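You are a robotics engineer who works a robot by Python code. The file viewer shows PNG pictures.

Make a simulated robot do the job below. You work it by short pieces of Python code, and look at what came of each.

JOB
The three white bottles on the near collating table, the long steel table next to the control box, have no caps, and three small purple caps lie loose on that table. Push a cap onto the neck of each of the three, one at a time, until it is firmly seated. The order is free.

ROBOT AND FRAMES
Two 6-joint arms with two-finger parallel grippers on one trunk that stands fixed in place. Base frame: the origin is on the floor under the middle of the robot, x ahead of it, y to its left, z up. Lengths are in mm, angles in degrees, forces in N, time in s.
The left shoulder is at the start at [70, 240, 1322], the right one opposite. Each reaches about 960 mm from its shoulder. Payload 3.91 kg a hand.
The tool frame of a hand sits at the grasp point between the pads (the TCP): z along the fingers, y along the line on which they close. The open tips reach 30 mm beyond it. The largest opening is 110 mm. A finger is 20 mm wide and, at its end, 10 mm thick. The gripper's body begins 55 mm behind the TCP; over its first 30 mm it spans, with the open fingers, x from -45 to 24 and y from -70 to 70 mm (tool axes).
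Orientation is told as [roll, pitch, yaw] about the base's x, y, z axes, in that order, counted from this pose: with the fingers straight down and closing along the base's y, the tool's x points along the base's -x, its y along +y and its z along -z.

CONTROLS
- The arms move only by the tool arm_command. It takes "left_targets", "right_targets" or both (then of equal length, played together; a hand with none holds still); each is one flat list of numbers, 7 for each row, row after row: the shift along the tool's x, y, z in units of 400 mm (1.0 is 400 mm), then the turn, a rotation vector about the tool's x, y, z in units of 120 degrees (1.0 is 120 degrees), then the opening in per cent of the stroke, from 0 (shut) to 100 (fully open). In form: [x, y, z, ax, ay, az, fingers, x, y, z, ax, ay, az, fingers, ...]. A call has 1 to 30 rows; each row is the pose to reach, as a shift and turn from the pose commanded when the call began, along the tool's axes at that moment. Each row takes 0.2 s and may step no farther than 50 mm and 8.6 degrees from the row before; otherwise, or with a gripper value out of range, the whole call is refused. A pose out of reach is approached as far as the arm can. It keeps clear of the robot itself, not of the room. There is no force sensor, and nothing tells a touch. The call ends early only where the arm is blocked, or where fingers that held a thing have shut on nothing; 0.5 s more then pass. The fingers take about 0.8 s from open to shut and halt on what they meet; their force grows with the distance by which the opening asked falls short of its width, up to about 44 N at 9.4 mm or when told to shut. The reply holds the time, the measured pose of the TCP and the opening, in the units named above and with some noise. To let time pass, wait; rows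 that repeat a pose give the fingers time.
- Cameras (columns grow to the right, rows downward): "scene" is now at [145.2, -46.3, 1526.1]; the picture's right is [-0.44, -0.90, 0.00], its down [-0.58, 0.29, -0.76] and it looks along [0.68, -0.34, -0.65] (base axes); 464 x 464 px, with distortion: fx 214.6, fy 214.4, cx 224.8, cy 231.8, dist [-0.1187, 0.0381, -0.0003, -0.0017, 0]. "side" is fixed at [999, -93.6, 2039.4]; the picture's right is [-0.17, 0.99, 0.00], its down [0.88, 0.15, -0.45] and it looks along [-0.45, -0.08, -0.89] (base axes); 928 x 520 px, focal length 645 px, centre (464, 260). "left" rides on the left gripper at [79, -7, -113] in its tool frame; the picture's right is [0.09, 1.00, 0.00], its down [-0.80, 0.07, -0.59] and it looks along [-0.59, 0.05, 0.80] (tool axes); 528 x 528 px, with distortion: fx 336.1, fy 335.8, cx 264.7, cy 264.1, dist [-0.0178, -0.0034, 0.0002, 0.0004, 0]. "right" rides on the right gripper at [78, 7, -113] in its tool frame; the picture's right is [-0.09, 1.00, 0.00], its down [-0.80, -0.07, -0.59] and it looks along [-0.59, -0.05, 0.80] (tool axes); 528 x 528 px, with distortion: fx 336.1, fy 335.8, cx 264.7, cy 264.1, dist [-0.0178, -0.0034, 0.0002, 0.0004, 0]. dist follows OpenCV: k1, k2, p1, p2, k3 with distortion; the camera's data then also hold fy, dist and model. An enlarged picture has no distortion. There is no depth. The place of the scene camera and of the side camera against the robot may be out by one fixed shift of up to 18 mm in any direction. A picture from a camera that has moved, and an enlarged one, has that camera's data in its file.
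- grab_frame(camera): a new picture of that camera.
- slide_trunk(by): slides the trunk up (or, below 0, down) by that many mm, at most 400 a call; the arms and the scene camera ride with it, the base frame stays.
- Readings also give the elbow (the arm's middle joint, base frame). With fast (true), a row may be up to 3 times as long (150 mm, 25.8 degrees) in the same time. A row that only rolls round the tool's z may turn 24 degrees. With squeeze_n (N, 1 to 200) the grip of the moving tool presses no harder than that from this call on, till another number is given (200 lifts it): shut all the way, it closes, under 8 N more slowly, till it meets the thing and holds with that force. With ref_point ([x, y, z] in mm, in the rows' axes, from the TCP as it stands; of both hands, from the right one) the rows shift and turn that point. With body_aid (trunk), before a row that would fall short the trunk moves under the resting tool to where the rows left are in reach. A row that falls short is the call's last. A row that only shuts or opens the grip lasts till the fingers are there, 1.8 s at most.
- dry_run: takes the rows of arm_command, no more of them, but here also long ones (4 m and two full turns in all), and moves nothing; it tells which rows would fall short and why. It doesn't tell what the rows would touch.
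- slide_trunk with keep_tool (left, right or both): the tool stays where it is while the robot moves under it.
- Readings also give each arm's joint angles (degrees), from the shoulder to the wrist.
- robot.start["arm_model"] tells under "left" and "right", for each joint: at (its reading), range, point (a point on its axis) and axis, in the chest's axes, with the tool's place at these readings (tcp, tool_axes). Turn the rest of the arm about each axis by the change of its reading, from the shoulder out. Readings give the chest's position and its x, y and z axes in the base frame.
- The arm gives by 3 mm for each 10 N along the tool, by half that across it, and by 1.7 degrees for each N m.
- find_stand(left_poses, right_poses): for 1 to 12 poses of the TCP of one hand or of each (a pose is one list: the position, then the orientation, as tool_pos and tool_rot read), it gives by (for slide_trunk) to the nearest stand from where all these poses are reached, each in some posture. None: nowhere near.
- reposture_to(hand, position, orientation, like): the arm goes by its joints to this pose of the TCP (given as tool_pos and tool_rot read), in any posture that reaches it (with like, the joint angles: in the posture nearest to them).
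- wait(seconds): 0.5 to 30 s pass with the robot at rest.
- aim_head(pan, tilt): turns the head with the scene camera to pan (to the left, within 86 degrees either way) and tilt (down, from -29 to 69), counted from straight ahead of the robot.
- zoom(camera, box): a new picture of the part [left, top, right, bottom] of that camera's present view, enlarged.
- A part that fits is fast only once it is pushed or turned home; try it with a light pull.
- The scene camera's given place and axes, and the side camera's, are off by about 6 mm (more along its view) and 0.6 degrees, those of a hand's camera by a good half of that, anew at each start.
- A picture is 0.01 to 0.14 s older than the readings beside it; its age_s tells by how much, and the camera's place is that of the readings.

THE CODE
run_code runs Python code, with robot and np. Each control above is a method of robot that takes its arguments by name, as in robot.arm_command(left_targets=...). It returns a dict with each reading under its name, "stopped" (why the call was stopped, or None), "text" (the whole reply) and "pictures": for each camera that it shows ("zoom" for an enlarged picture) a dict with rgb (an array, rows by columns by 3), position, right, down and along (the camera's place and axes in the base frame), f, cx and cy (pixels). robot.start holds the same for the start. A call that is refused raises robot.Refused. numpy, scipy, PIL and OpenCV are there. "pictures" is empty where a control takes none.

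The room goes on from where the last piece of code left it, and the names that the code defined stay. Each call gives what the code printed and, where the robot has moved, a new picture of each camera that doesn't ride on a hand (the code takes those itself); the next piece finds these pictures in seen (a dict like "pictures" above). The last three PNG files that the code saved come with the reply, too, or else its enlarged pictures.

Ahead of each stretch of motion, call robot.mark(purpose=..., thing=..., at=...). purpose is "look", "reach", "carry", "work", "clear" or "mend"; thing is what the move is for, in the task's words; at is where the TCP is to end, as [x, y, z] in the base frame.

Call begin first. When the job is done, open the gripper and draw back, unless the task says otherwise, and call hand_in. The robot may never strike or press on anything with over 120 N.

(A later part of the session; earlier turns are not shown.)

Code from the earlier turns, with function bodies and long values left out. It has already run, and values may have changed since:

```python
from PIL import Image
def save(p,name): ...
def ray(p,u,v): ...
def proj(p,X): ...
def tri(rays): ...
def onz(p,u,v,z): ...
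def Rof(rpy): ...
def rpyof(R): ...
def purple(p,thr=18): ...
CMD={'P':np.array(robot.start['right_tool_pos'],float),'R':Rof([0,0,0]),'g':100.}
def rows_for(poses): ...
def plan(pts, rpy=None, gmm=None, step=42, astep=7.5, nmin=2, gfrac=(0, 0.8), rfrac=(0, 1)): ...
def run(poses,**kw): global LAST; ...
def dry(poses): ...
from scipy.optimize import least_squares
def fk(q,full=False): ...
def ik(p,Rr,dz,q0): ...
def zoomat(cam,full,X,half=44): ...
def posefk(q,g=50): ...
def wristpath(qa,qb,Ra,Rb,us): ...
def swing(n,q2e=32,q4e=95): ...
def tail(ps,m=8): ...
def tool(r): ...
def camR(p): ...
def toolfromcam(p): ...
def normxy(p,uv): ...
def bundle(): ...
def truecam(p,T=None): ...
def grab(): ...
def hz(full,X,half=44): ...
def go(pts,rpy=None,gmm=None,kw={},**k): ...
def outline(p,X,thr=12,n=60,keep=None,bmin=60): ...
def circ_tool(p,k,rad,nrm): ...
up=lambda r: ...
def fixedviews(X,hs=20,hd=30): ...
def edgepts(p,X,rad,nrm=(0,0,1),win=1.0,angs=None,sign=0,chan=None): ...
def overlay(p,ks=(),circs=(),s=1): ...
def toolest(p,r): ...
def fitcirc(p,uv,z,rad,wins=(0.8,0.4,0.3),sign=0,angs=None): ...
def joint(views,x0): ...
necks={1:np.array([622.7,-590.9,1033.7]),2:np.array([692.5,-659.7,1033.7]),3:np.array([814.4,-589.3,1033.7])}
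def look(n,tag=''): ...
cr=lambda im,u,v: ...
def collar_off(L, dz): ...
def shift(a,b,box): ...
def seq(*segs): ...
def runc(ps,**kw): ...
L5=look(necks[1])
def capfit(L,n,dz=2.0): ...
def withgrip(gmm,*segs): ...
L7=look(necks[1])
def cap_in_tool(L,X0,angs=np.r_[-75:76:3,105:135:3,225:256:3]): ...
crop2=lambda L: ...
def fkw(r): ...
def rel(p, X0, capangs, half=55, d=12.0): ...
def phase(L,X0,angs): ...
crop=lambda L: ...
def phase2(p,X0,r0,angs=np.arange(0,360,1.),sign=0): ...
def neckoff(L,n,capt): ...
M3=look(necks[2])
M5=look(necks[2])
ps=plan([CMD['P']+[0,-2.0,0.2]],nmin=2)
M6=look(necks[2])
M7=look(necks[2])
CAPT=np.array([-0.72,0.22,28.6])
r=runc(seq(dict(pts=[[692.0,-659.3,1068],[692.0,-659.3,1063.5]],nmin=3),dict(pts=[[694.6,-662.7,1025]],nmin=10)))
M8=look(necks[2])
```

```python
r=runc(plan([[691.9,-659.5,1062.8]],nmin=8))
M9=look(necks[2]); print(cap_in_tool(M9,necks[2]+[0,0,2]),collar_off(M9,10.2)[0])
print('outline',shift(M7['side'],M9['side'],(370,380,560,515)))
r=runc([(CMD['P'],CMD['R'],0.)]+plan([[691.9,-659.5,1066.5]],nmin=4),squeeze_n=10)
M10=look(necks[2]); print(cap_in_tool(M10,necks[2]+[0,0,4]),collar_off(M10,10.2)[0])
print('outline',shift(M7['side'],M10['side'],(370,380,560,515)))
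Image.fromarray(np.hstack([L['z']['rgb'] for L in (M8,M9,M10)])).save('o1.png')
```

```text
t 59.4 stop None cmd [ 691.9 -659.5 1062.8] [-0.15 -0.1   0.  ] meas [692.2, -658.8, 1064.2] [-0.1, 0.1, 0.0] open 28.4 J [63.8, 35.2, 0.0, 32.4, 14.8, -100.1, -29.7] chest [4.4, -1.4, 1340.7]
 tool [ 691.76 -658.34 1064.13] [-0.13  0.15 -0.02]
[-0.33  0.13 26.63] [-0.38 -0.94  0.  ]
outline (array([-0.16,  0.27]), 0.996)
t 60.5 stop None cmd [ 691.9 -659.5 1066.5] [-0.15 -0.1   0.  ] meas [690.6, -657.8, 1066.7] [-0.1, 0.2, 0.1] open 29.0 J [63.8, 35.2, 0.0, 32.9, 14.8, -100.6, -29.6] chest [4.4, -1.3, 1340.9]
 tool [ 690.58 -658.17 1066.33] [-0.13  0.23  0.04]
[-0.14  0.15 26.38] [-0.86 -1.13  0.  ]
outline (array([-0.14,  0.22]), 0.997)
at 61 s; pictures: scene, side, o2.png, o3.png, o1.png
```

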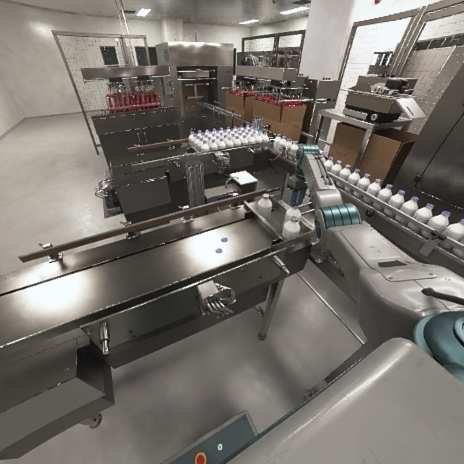

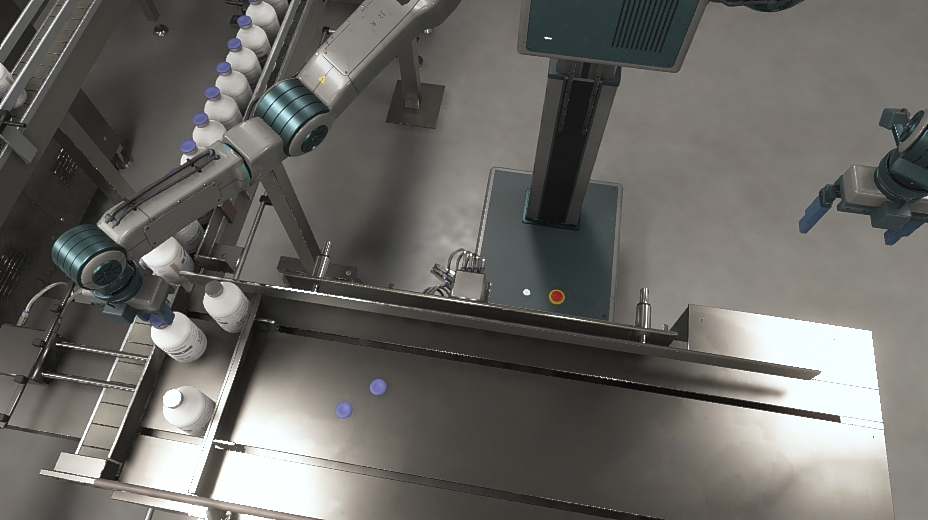

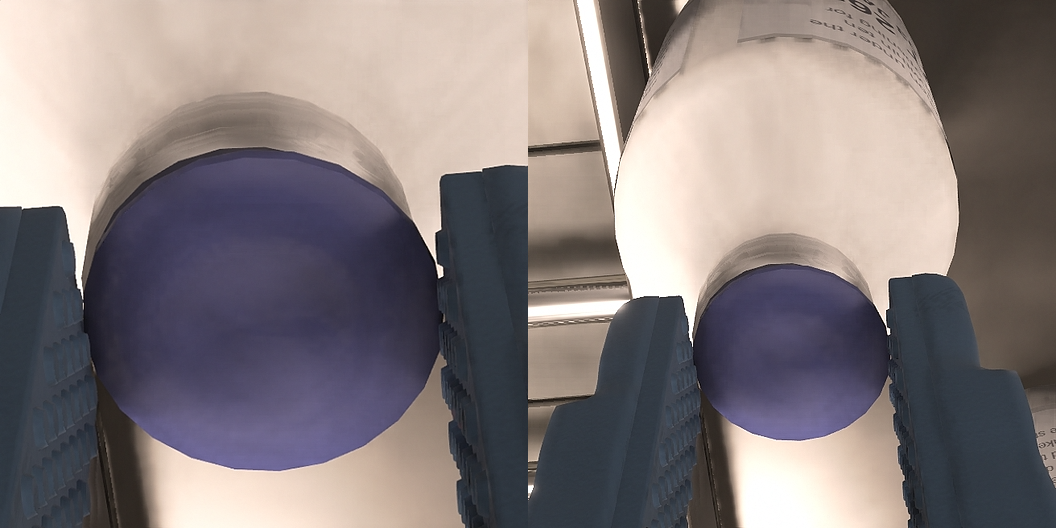

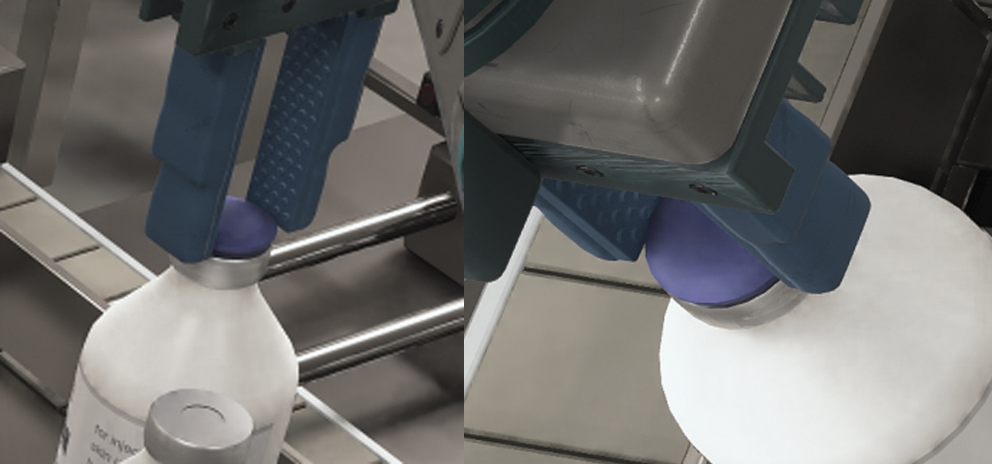

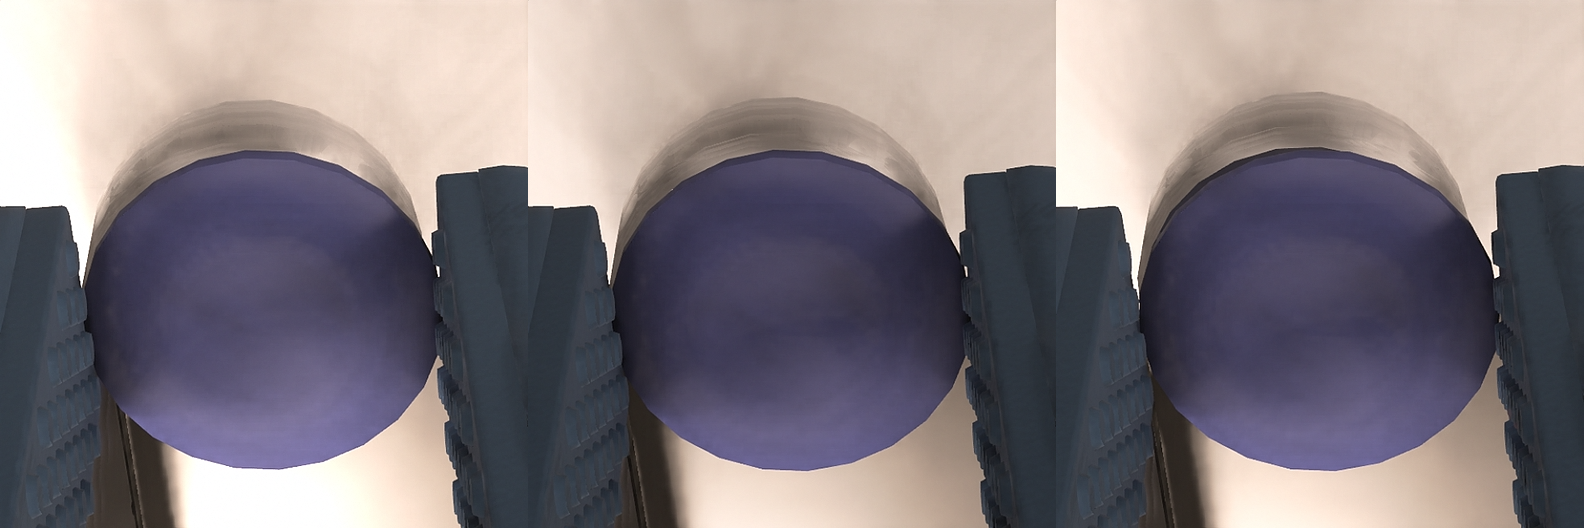

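```python
def centring(L,n,gap=0.,show=True,X0=None):
    p=truecam(L['z'],L['T']); z=n[2]+1.9+gap; az=np.degrees(np.arctan2(*(p['position']-n)[[1,0]]))
    k=outline(p,np.r_[n[:2],z],bmin=30,thr=9); Q=np.array([onz(p,*u,z) for u in k])
    s=least_squares(lambda x:np.linalg.norm(Q[:,:2]-x,axis=1)-15,Q[:,:2].mean(0),loss='cauchy',f_scale=.3)
    X,rad,K=fitcirc(p,proj(p,np.r_[s.x,z])[0],z,14.95,wins=(.8,.5,.35),angs=az+np.r_[103:258:3]); sc_=1.
    Q=np.array([onz(p,*u,z) for u in K]); X[:2]=least_squares(lambda x:np.linalg.norm(Q[:,:2]-x,axis=1)-14.97,X[:2]).x
    Y=X-[0,0,11.55+gap]
    for w in (1.2,.6,.4):
        K2=edgepts(p,Y,14.35,win=w,sign=1,angs=az+np.r_[-50:51:2]); Q=np.array([onz(p,*u,Y[2]) for u in K2])
        s=least_squares(lambda x:np.linalg.norm(Q[:,:2]-x,axis=1)-14.35,Y[:2],loss='cauchy',f_scale=.1); Y=np.r_[s.x,Y[2]]
    if show: Image.fromarray(overlay(p,[K,K2])).save('o1.png')
    print('collar-cap',(Y-X)[:2],'cap in tool',L['T'][1].T@(X-L['T'][0]),'rad',round(rad,2)); return (Y-X)[:2],X
for L in (L5,L7): centring(L,necks[1])
for L in (M3,M5,M9): centring(L,necks[2])
d,_=centring(M10,necks[2],gap=2.2)
robot.mark(purpose='mend',thing='purple cap',at=[691,-659.5,1064.2])
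tgt=CMD['P']+[d[0]-0.3,d[1]+0.1,0]; tgt[2]=1063.5; print(tgt)
r=runc(seq(dict(pts=[tgt+[0,0,22]],nmin=3),dict(pts=[tgt],nmin=5)),squeeze_n=20)
M11=look(necks[2]); centring(M11,necks[2])
```

```text
collar-cap [-0.68  0.08] cap in tool [-0.63  0.33 38.25] rad 14.99
collar-cap [-0.77  1.22] cap in tool [-0.94 -1.13 36.15] rad 14.98
collar-cap [-0.65  0.3 ] cap in tool [-1.87 -0.1  25.58] rad 15.02
collar-cap [-0.88 -0.43] cap in tool [-1.16 -1.85 29.3 ] rad 15.06
collar-cap [-0.6  -0.89] cap in tool [-1.19  0.11 27.92] rad 15.11
collar-cap [-0.15 -1.17] cap in tool [-1.18  0.09 27.92] rad 15.09
[ 691.45 -660.57 1063.5 ]
t 62.4 stop None cmd [ 691.45 -660.57 1063.5 ] [-0.15 -0.1   0.  ] meas [689.5, -660.4, 1062.9] [-0.3, -0.1, 0.1] open 28.8 J [63.5, 35.4, 0.0, 32.9, 15.2, -100.1, -29.7] chest [4.6, -1.3, 1340.9]
 tool [ 689.68 -660.62 1064.18] [-0.25 -0.06  0.04]
collar-cap [0.55 1.  ] cap in tool [-1.27  0.08 27.98] rad 15.11
at 62 s; pictures: scene, side, o2.png, o3.png, o1.png
```

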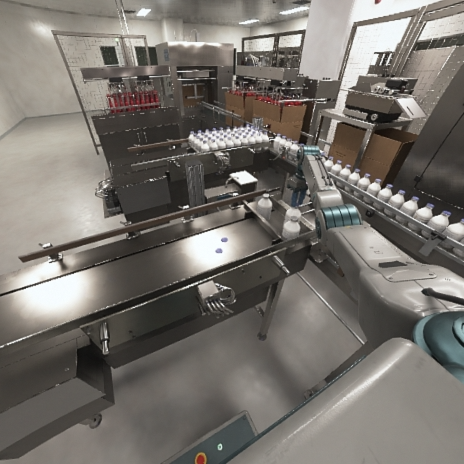

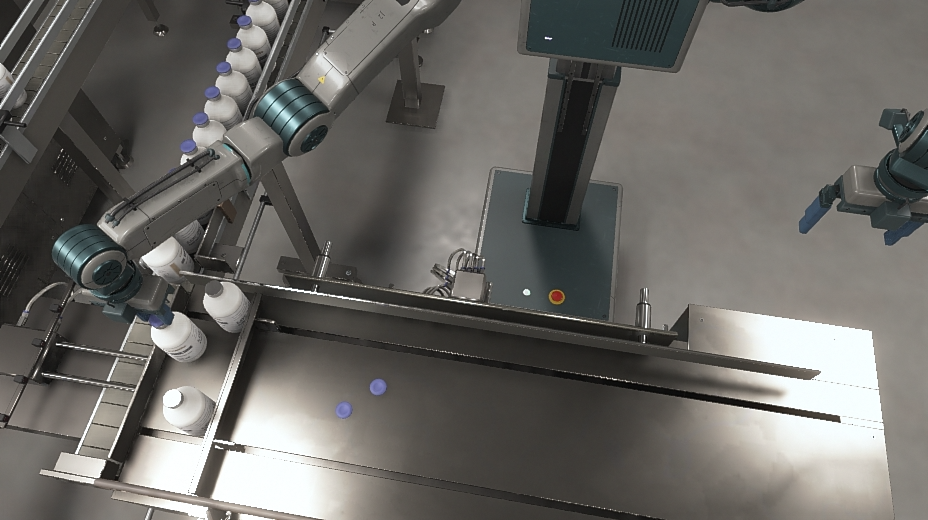

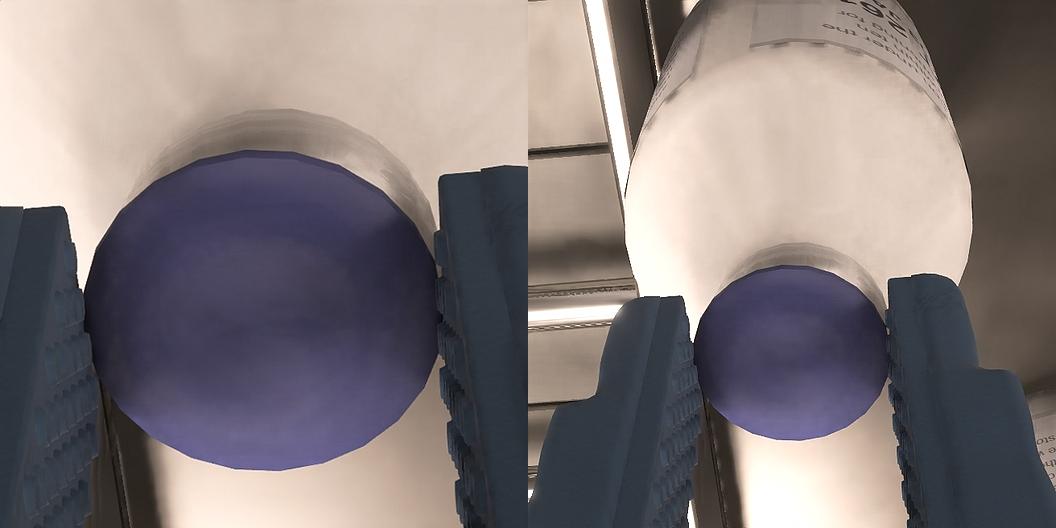

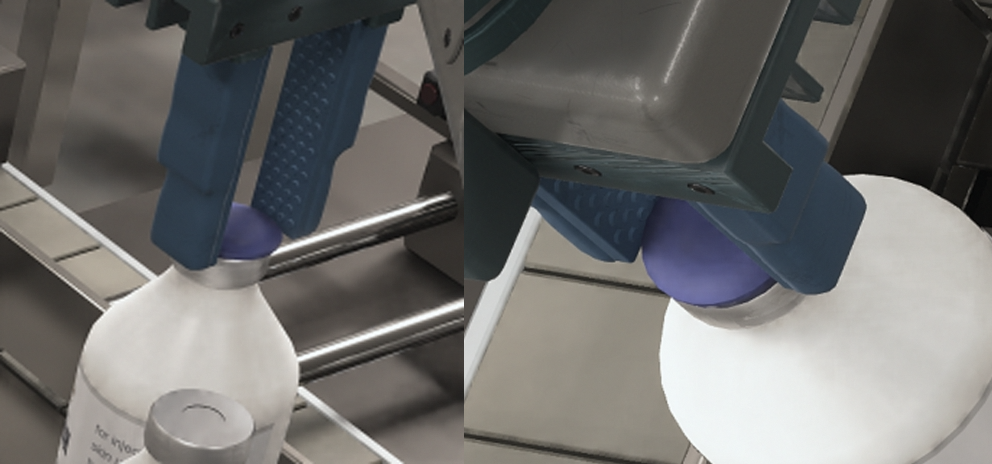

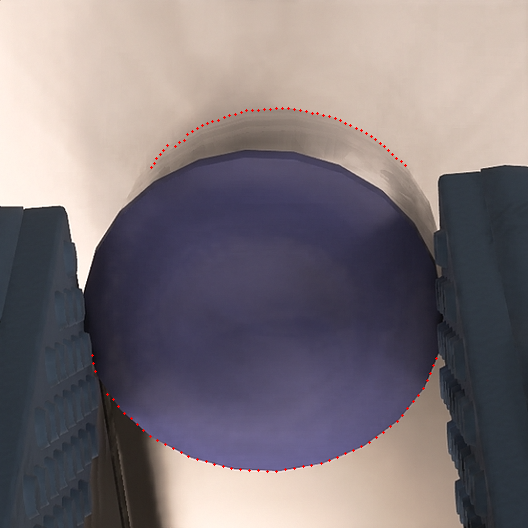

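```python
r=runc(plan([CMD['P']+[0.6,0.95,0.5]],nmin=2))
M12=look(necks[2]); centring(M12,necks[2])
```

```text
t 63.0 stop None cmd [ 692.05 -659.62 1064.  ] [-0.15 -0.1   0.  ] meas [690.6, -659.7, 1065.6] [-0.4, -0.1, 0.1] open 28.8 J [63.4, 35.4, 0.0, 33.2, 15.2, -100.2, -29.6] chest [4.6, -1.4, 1340.9]
 tool [ 690.07 -659.91 1065.16] [-0.34 -0.01  0.06]
collar-cap [-0.03  0.13] cap in tool [-1.92  0.01 28.96] rad 15.21
at 63 s; pictures: scene, side, o2.png, o3.png, o1.png
```

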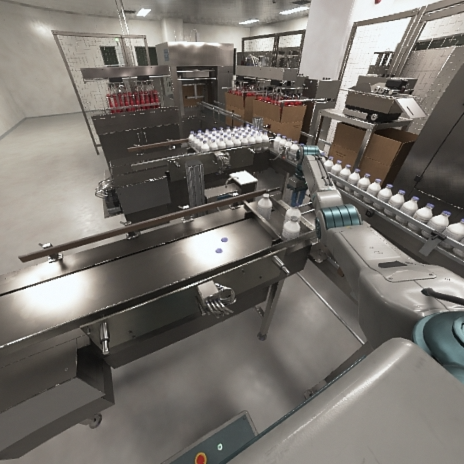

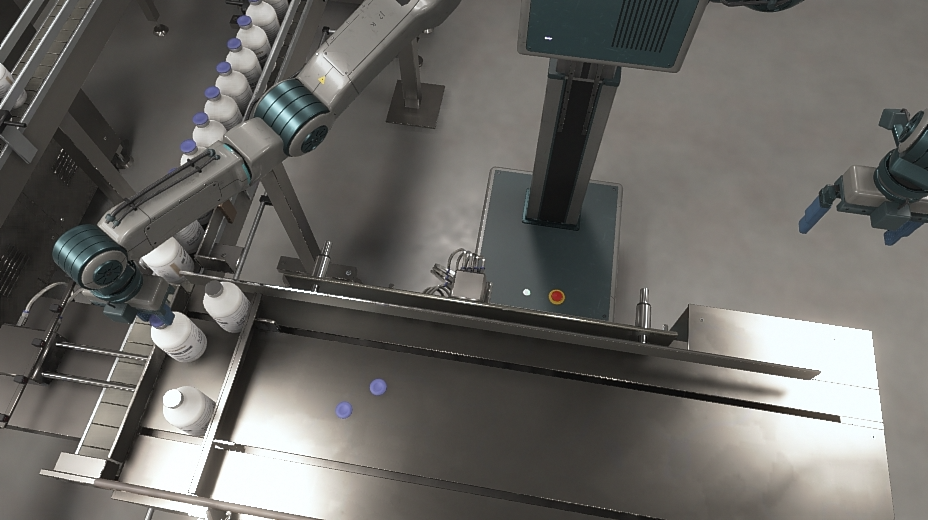

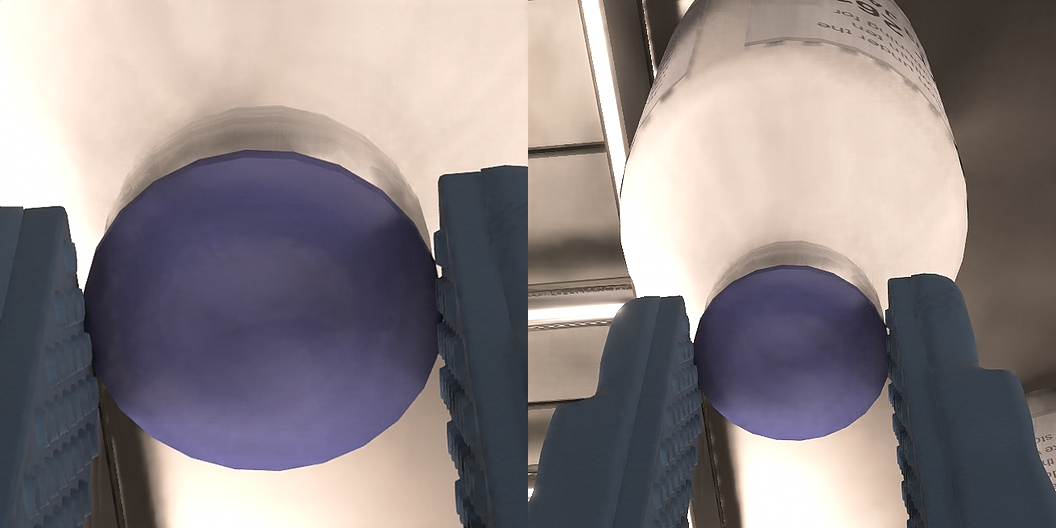

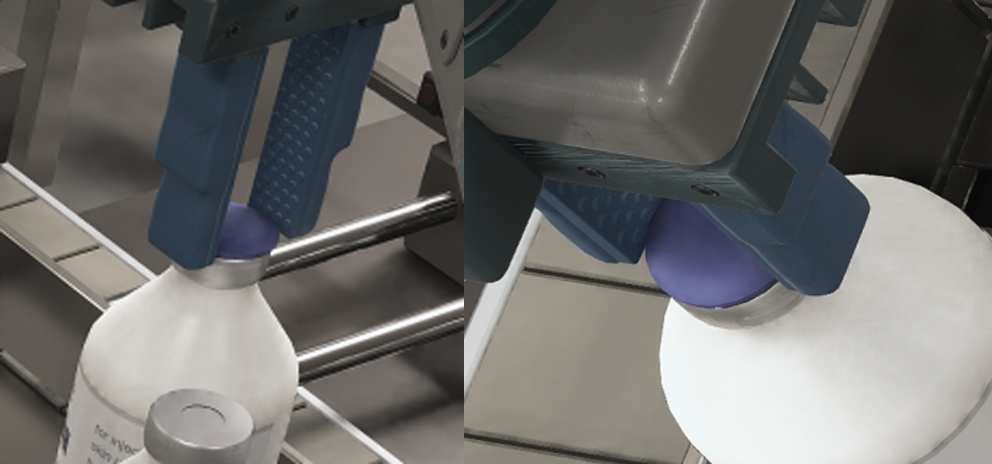

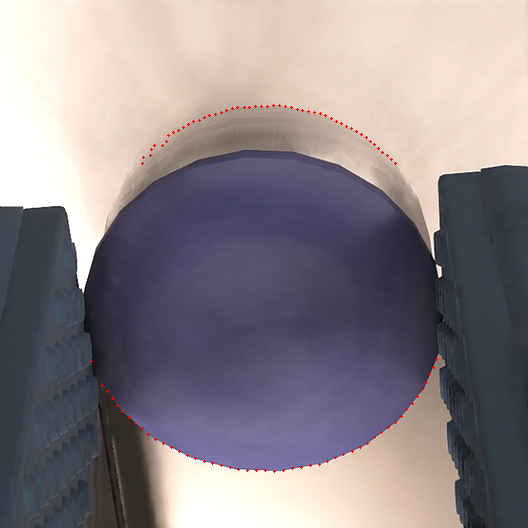

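```python
def chain(*items):
    keep=dict(CMD); out=[]
    for s in items:
        ps=[(CMD['P'].copy(),CMD['R'].copy(),s/1.1)] if np.isscalar(s) else plan(**s)
        out+=ps; CMD['P'],CMD['R'],CMD['g']=ps[-1]
    CMD.update(keep); return out
robot.mark(purpose='work',thing='purple cap on the bottle neck',at=[692,-659.6,1067.6])
c0=np.array([693.2,-659.5,1067.2])
r=runc(chain(35,dict(pts=[c0+[0,0,6]],nmin=3),4,dict(pts=[c0],nmin=2),dict(pts=[c0+33*np.array([.06,-.12,-1])],rpy=[0.7,0.8,0],nmin=8)),squeeze_n=200)
M13=look(necks[2])
print('outline',shift(M7['side'],M13['side'],(370,380,560,515)), 'armonly',fkw(r)[1]+[3,0,1341.5]-CMD['P'])
```

```text
t 67.8 stop None cmd [ 695.18 -663.46 1034.2 ] [0.7 0.8 0. ] meas [693.0, -659.5, 1067.6] [0.0, -0.2, -0.1] open 3.5 J [69.6, 34.6, 0.0, 21.4, 11.8, -94.4, -32.0] chest [-3.9, 8.3, 1340.7]
 tool [ 693.23 -659.37 1067.91] [-0.03 -0.22 -0.06]
outline (array([-0.02,  0.23]), 0.997) armonly [ 2.99 -2.18 28.25]
at 68 s; pictures: scene, side, o2.png, o3.png
```

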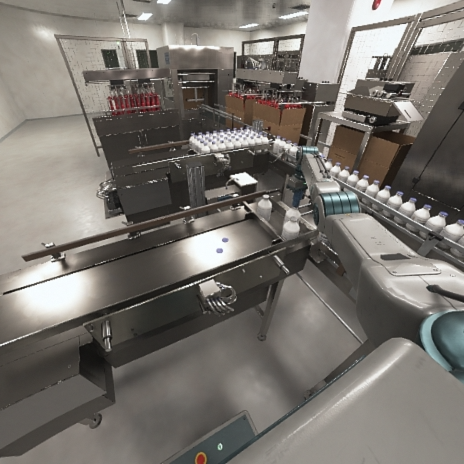

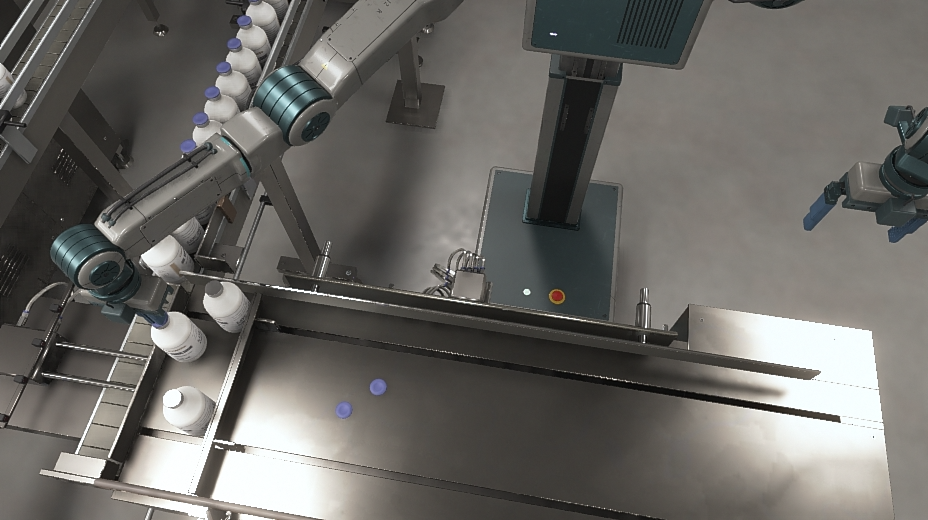

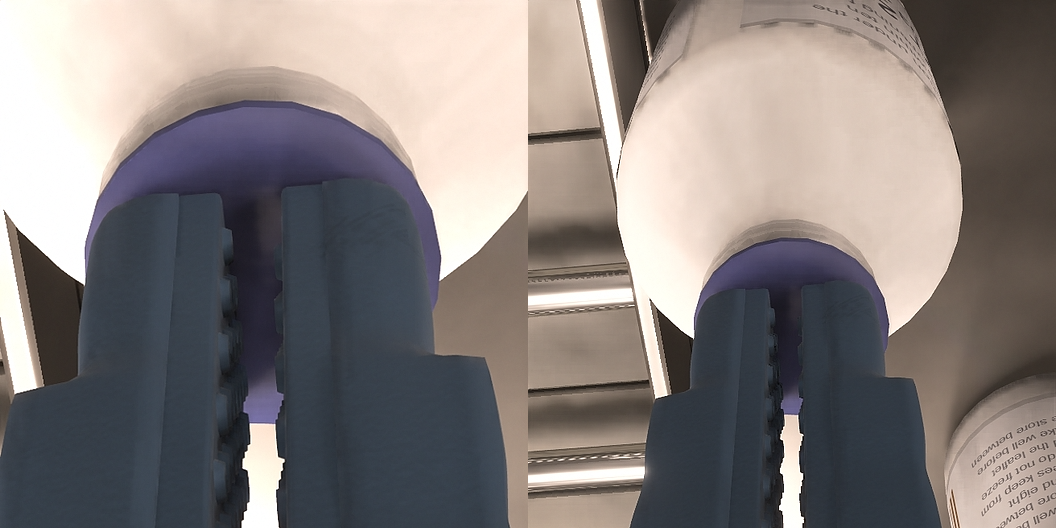

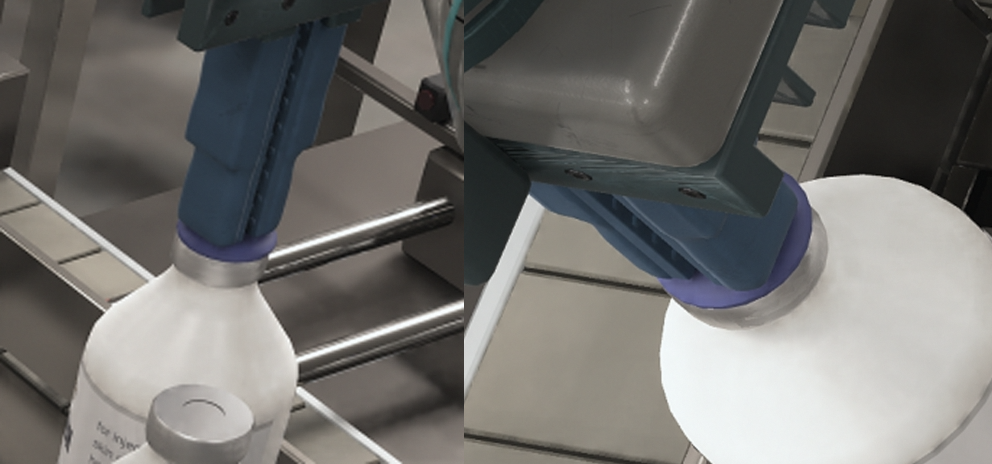

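```python
r=runc(chain(dict(pts=[c0],rpy=[-0.1,-0.05,0],nmin=7),dict(pts=[c0+[0,0,5]],nmin=2),34))
M14=look(necks[2]); centring(M14,necks[2])
print('outline',shift(M13['side'],M14['side'],(370,380,560,515)),'cap',shift(M13['side'],M14['side'],(405,312,490,345)))
```

```text
t 70.3 stop None cmd [ 693.2 -659.5 1072.2] [-0.1  -0.05 -0.  ] meas [692.1, -660.6, 1072.5] [0.0, 0.1, 0.1] open 34.3 J [64.8, 35.3, 0.0, 32.1, 14.4, -100.6, -29.9] chest [4.5, -1.3, 1341.7]
 tool [ 692.77 -659.89 1073.08] [-0.04  0.14  0.07]
collar-cap [ 0.33 -0.44] cap in tool [ 0.56  1.16 36.88] rad 14.98
outline (array([-0.16,  0.15]), 0.998) cap (array([1.28, 1.33]), 0.922)
at 70 s; pictures: scene, side, o2.png, o3.png, o1.png
```

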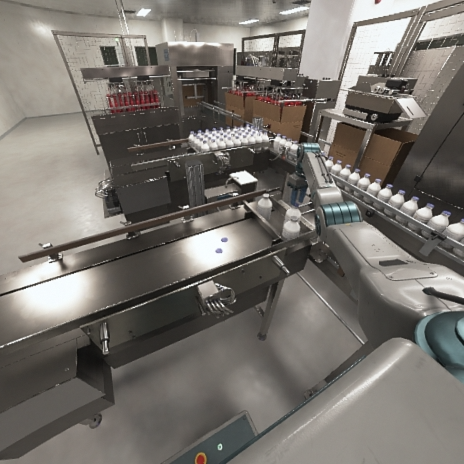

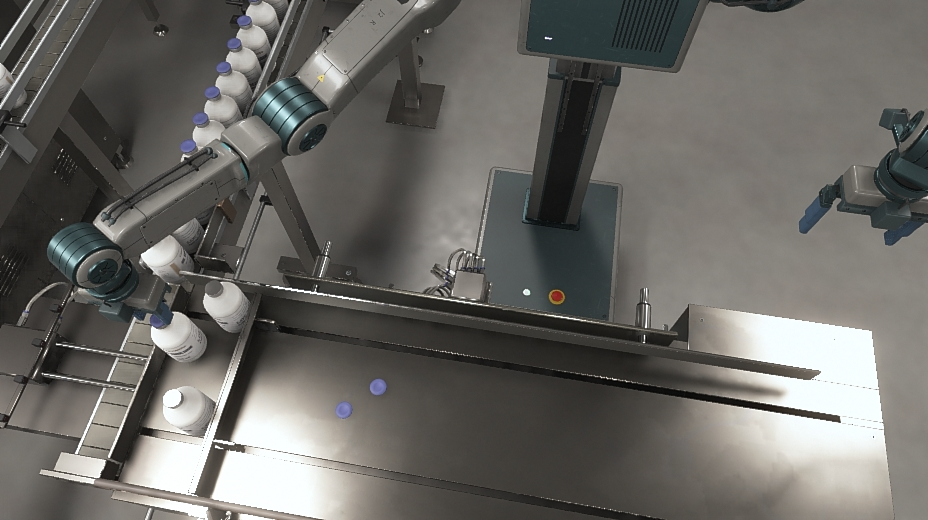

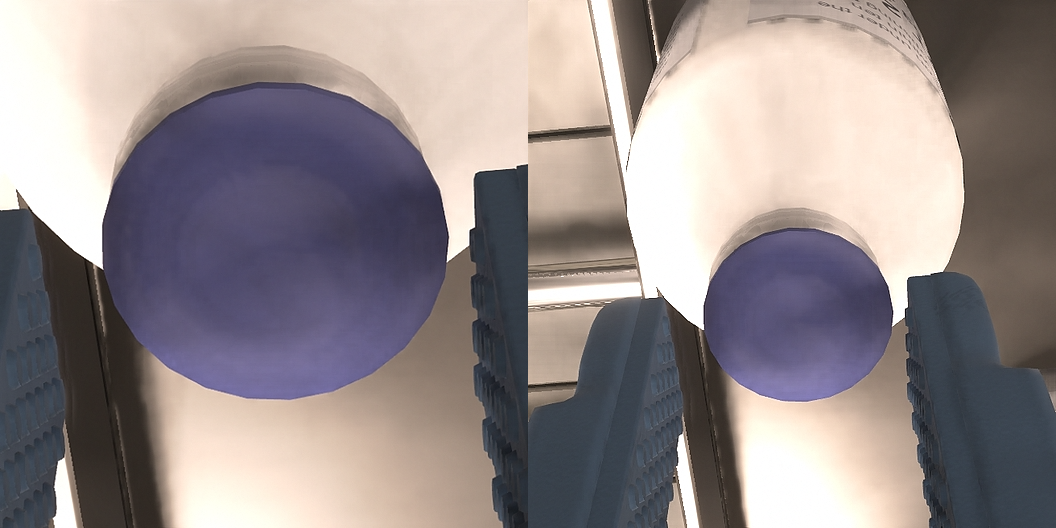

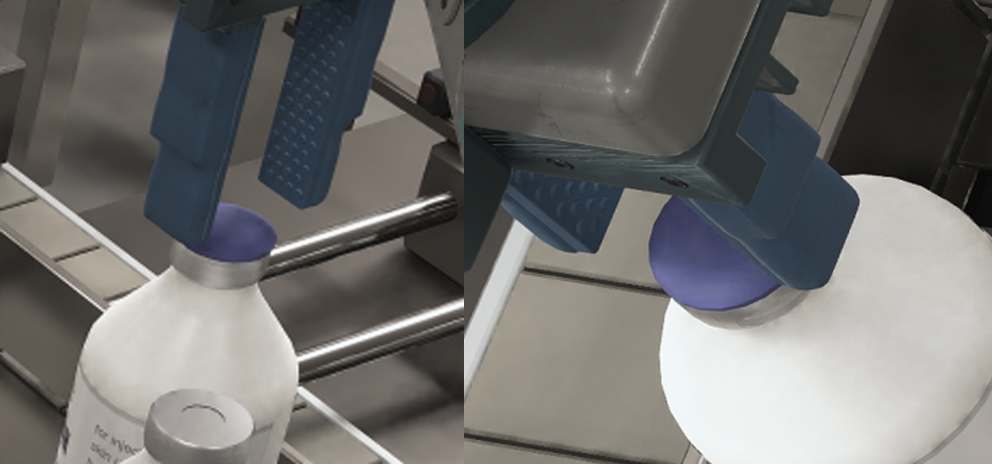

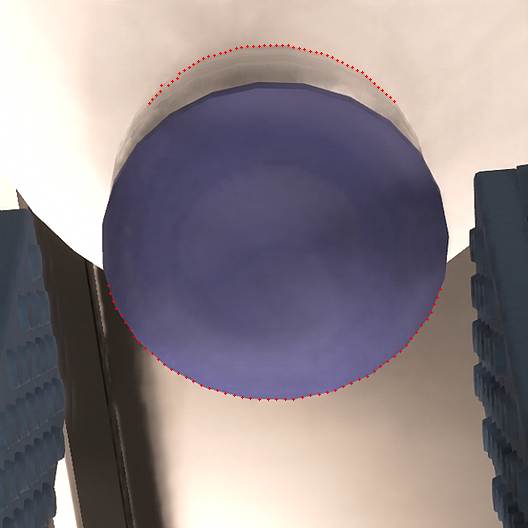

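```python
r=runc(chain(dict(pts=[[692.8,-659.2,1064.7]],nmin=3),dict(pts=[[692.8,-661.3,1064.7]],nmin=2)))
M15=look(necks[2]); centring(M15,necks[2])
print('outline',shift(M14['side'],M15['side'],(370,380,560,515)),'cap',shift(M14['side'],M15['side'],(385,300,470,345)))
```

```text
t 71.7 stop None cmd [ 692.8 -661.3 1064.7] [-0.1  -0.05 -0.  ] meas [693.7, -660.1, 1065.5] [0.0, 0.1, 0.1] open 34.3 J [64.7, 35.2, 0.0, 31.0, 14.4, -99.5, -30.1] chest [4.3, -1.3, 1341.7]
 tool [ 693.11 -660.26 1065.35] [0.03 0.12 0.04]
collar-cap [ 0.29 -0.42] cap in tool [ 0.49  1.63 29.15] rad 15.0
outline (array([-0.01,  0.02]), 1.0) cap (array([-0.04, -0.06]), 0.996)
at 72 s; pictures: scene, side, o2.png, o3.png, o1.png
```

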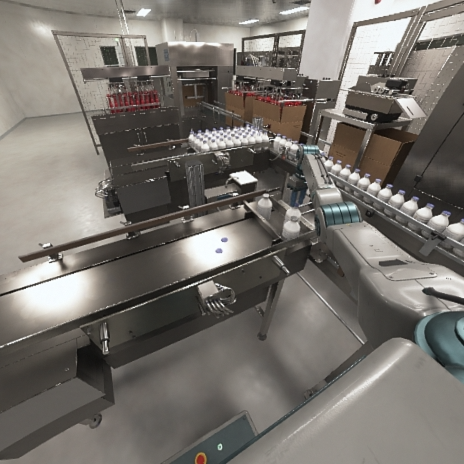

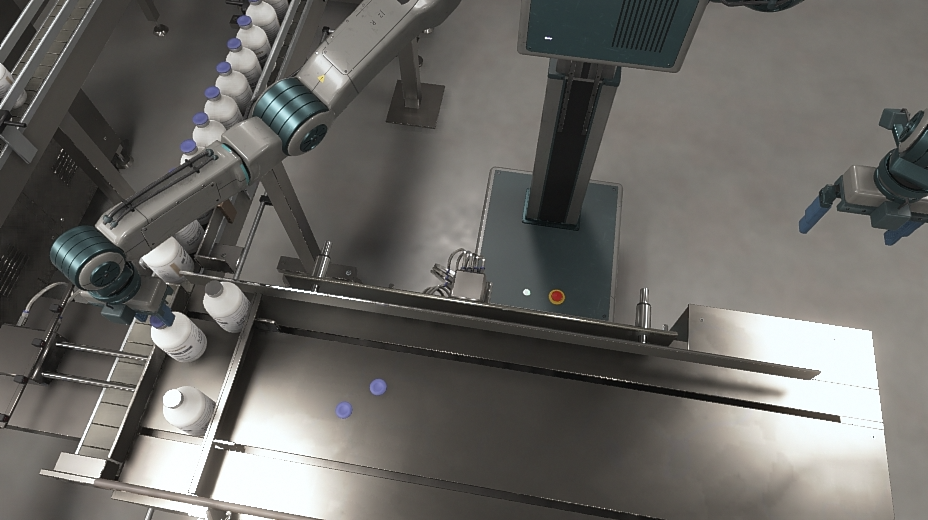

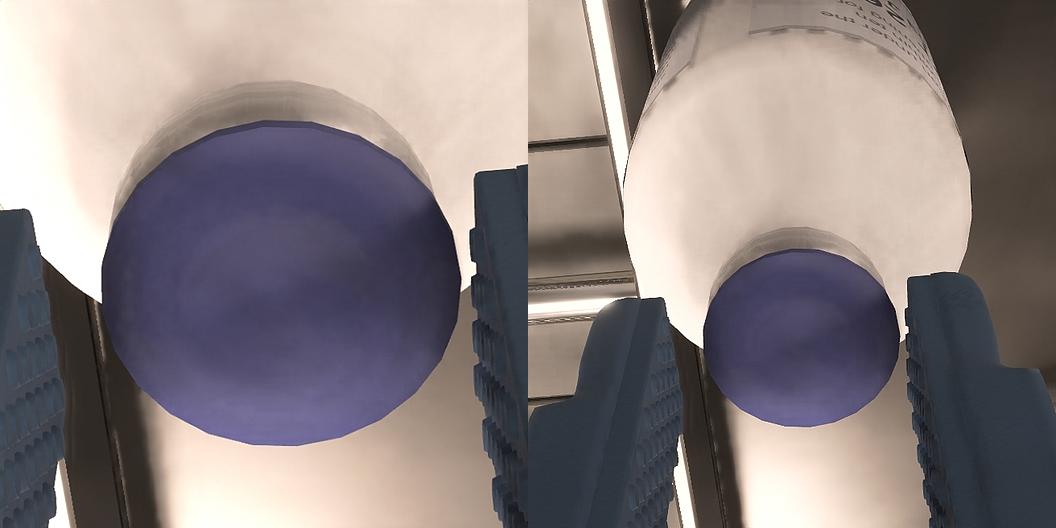

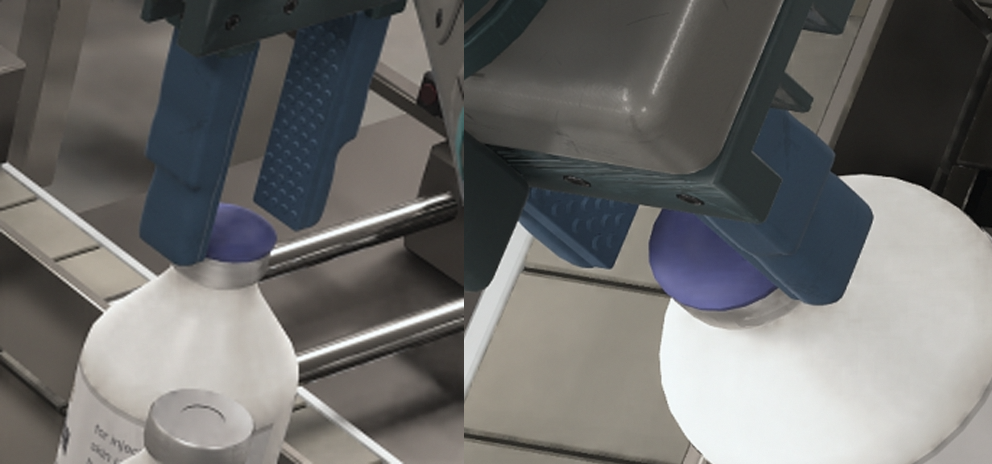

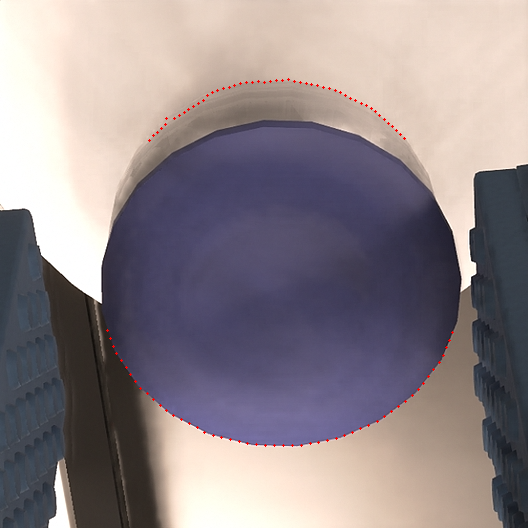

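```python
r=runc(chain(dict(pts=[CMD['P']+[0,-1.3,-0.3]],nmin=2)))
M16=look(necks[2]); centring(M16,necks[2])
print('outline',shift(M14['side'],M16['side'],(370,380,560,515)),'cap',shift(M14['side'],M16['side'],(385,300,470,345)))
```

```text
t 72.6 stop None cmd [ 692.8 -662.6 1064.4] [-0.1  -0.05 -0.  ] meas [693.6, -662.0, 1064.2] [0.0, 0.1, 0.1] open 34.3 J [64.8, 35.3, 0.0, 30.7, 14.4, -99.3, -30.2] chest [4.2, -1.4, 1341.7]
 tool [ 692.59 -661.72 1064.  ] [0.01 0.16 0.09]
collar-cap [0.3  0.74] cap in tool [ 0.11  2.22 27.8 ] rad 15.0
outline (array([-0.  ,  0.03]), 1.0) cap (array([-0.5 ,  0.04]), 0.947)
at 73 s; pictures: scene, side, o2.png, o3.png, o1.png
```

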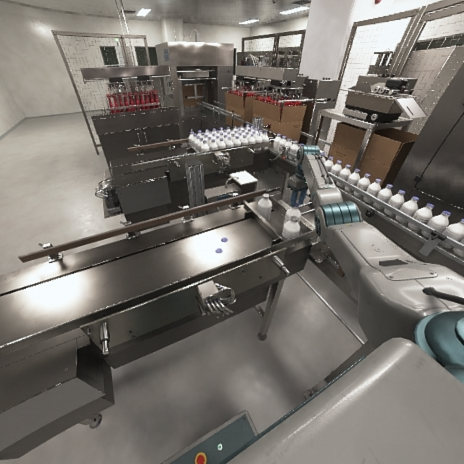

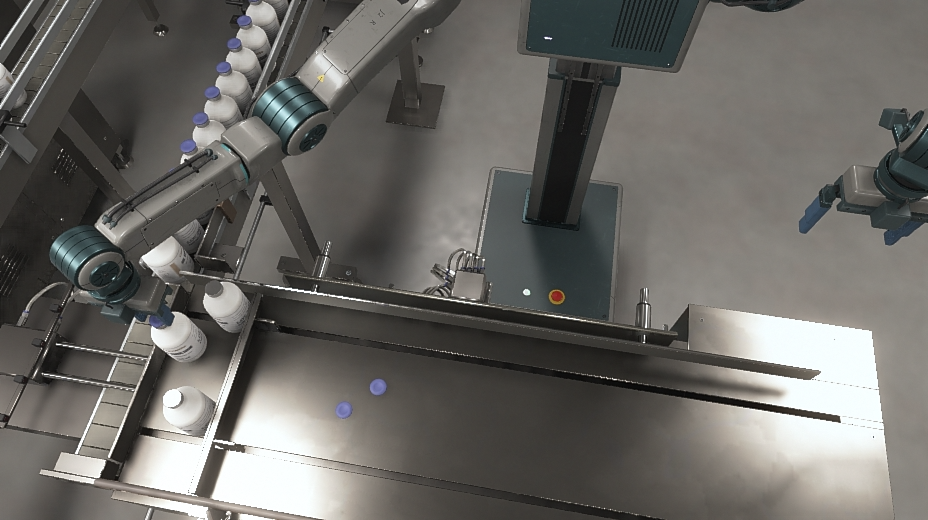

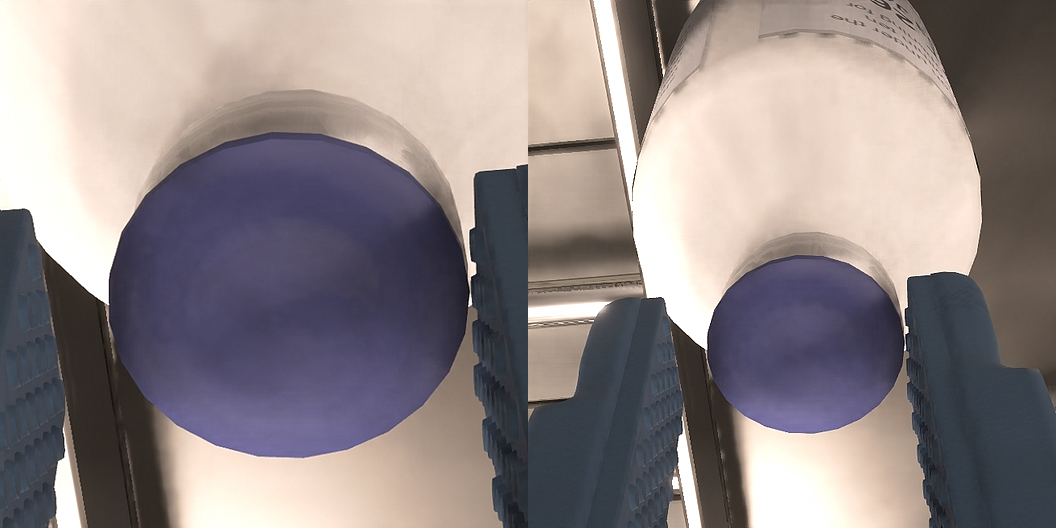

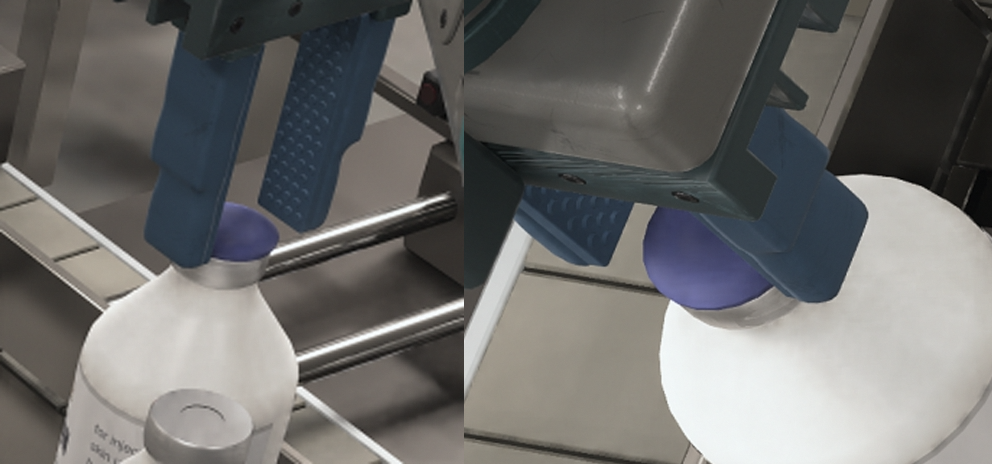

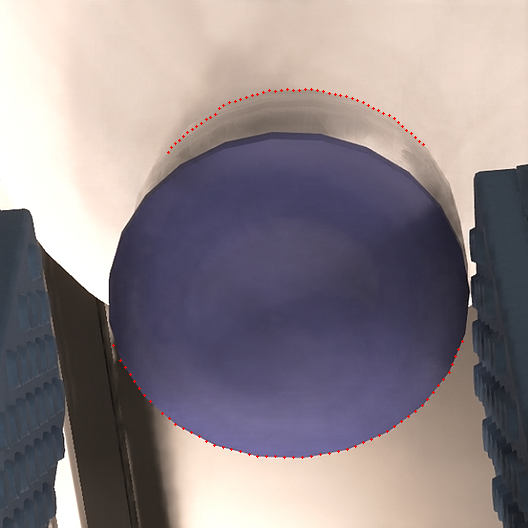

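```python
def tiltpose(c,tilt,yaw,back=1.5,roll=-0.1):
    # TCP so that the pads' lowest corner is 'back' mm behind point c and at its height
    rpy=[roll,-tilt-0.1,yaw]; Rr=Rof([0,-tilt,yaw]); f=np.array([np.cos(np.radians(yaw)),np.sin(np.radians(yaw)),0])
    return np.array(c,float)-back*f-Rr@[9.9,0,30],rpy
for t in (18,20,22,25):
    print(t,[ik(tiltpose(necks[3]+d,t,-25)[0],Rof([0,-t,-25]),20,[60,25,0,35,10,-80,0])[0] for d in ([0,0,30],[0,0,0],[8,-5,-25])])
print(ik(tiltpose(necks[2],22,-25)[0],Rof([0,-22,-25]),20,[60,25,0,35,10,-80,0]))
print(ik(tiltpose(necks[2],22,-10)[0],Rof([0,-22,-10]),20,[60,25,0,35,10,-80,0]))
```

```text
18 [array([ 73.33,  25.52,   0.  ,  21.42,   6.75, -78.38,   1.22]), array([ 72.97,  25.27,   0.  ,  17.38,   6.87, -74.  ,   0.99]), array([ 76.76,  24.98,   0.  ,   5.97,   5.55, -64.58,   0.02])]
20 [array([ 69.7 ,  25.82,   0.  ,  27.98,   8.09, -79.59,   2.06]), array([ 68.65,  25.56,   0.  ,  25.25,   8.4 , -75.88,   1.96]), array([ 76.64,  24.97,   0.  ,   5.97,   5.61, -63.62,   0.02])]
22 [array([ 66.88,  26.1 ,   0.  ,  32.94,   9.07, -79.92,   2.83]), array([ 65.57,  25.83,   0.  ,  30.66,   9.43, -76.42,   2.79]), array([ 69.79,  25.25,   0.  ,  18.75,   7.98, -68.45,   1.27])]
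25 [array([ 63.35,  26.49,   0.  ,  38.9 ,  10.2 , -79.58,   3.93]), array([ 61.86,  26.21,   0.  ,  36.93,  10.54, -76.21,   3.96]), array([ 64.31,  25.63,   0.  ,  28.43,   9.69, -70.03,   2.71])]
(array([ 44.3 ,  40.21,   0.  ,  61.03,  27.43, -88.47,   5.19]), np.float64(8.764861597698272e-10), array([ 303.86, -504.12, 1132.91]))
(array([ 44.63,  41.68,   0.  ,  59.04,  34.26, -87.71, -10.6 ]), np.float64(4.016222892586435e-13), array([ 300.22, -512.04, 1139.14]))
at 73 s; pictures: none, as the robot has not moved
```

```python
robot.mark(purpose='mend',thing='purple cap',at=[688,-658,1066])
p,rpy=tiltpose([692.0,-660.3,1034.2],23,-25); print(p,rpy)
ps=plan([p],rpy=rpy,gmm=40,gfrac=(0,0.3),astep=7)
print([np.round(Rr.T@(np.array([692.0,-660.3,1035.2])-pp),1).tolist() for pp,Rr,g in ps])
r=runc(ps)
N1=look(necks[2]); centring(N1,necks[2]); print('corner',N1['T'][0]+N1['T'][1]@[9.9,0,30])
```

```text
[ 688.28 -658.56 1065.68] [-0.1, -23.1, -25]
[[1.3, 2.3, 29.2], [2.5, 1.9, 29.3], [3.9, 1.5, 29.4], [5.3, 1.1, 29.5], [6.7, 0.6, 29.6], [7.8, 0.2, 29.6], [8.2, 0.1, 29.7]]
t 75.3 stop None cmd [ 688.28 -658.56 1065.68] [ -0.1 -23.1 -25. ] meas [688.9, -659.5, 1067.1] [-0.2, -22.9, -24.8] open 39.4 J [43.2, 40.9, 0.0, 63.1, 28.2, -88.2, 6.0] chest [3.1, -1.6, 1342.8]
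 tool [ 688.5  -659.62 1066.7 ] [ -0.13 -22.86 -24.87]
collar-cap [0.19 0.98] cap in tool [ 8.31  1.03 29.6 ] rad 14.99
corner [ 690.77 -660.75 1035.21]
at 75 s; pictures: scene, side, o2.png, o3.png, o1.png
```

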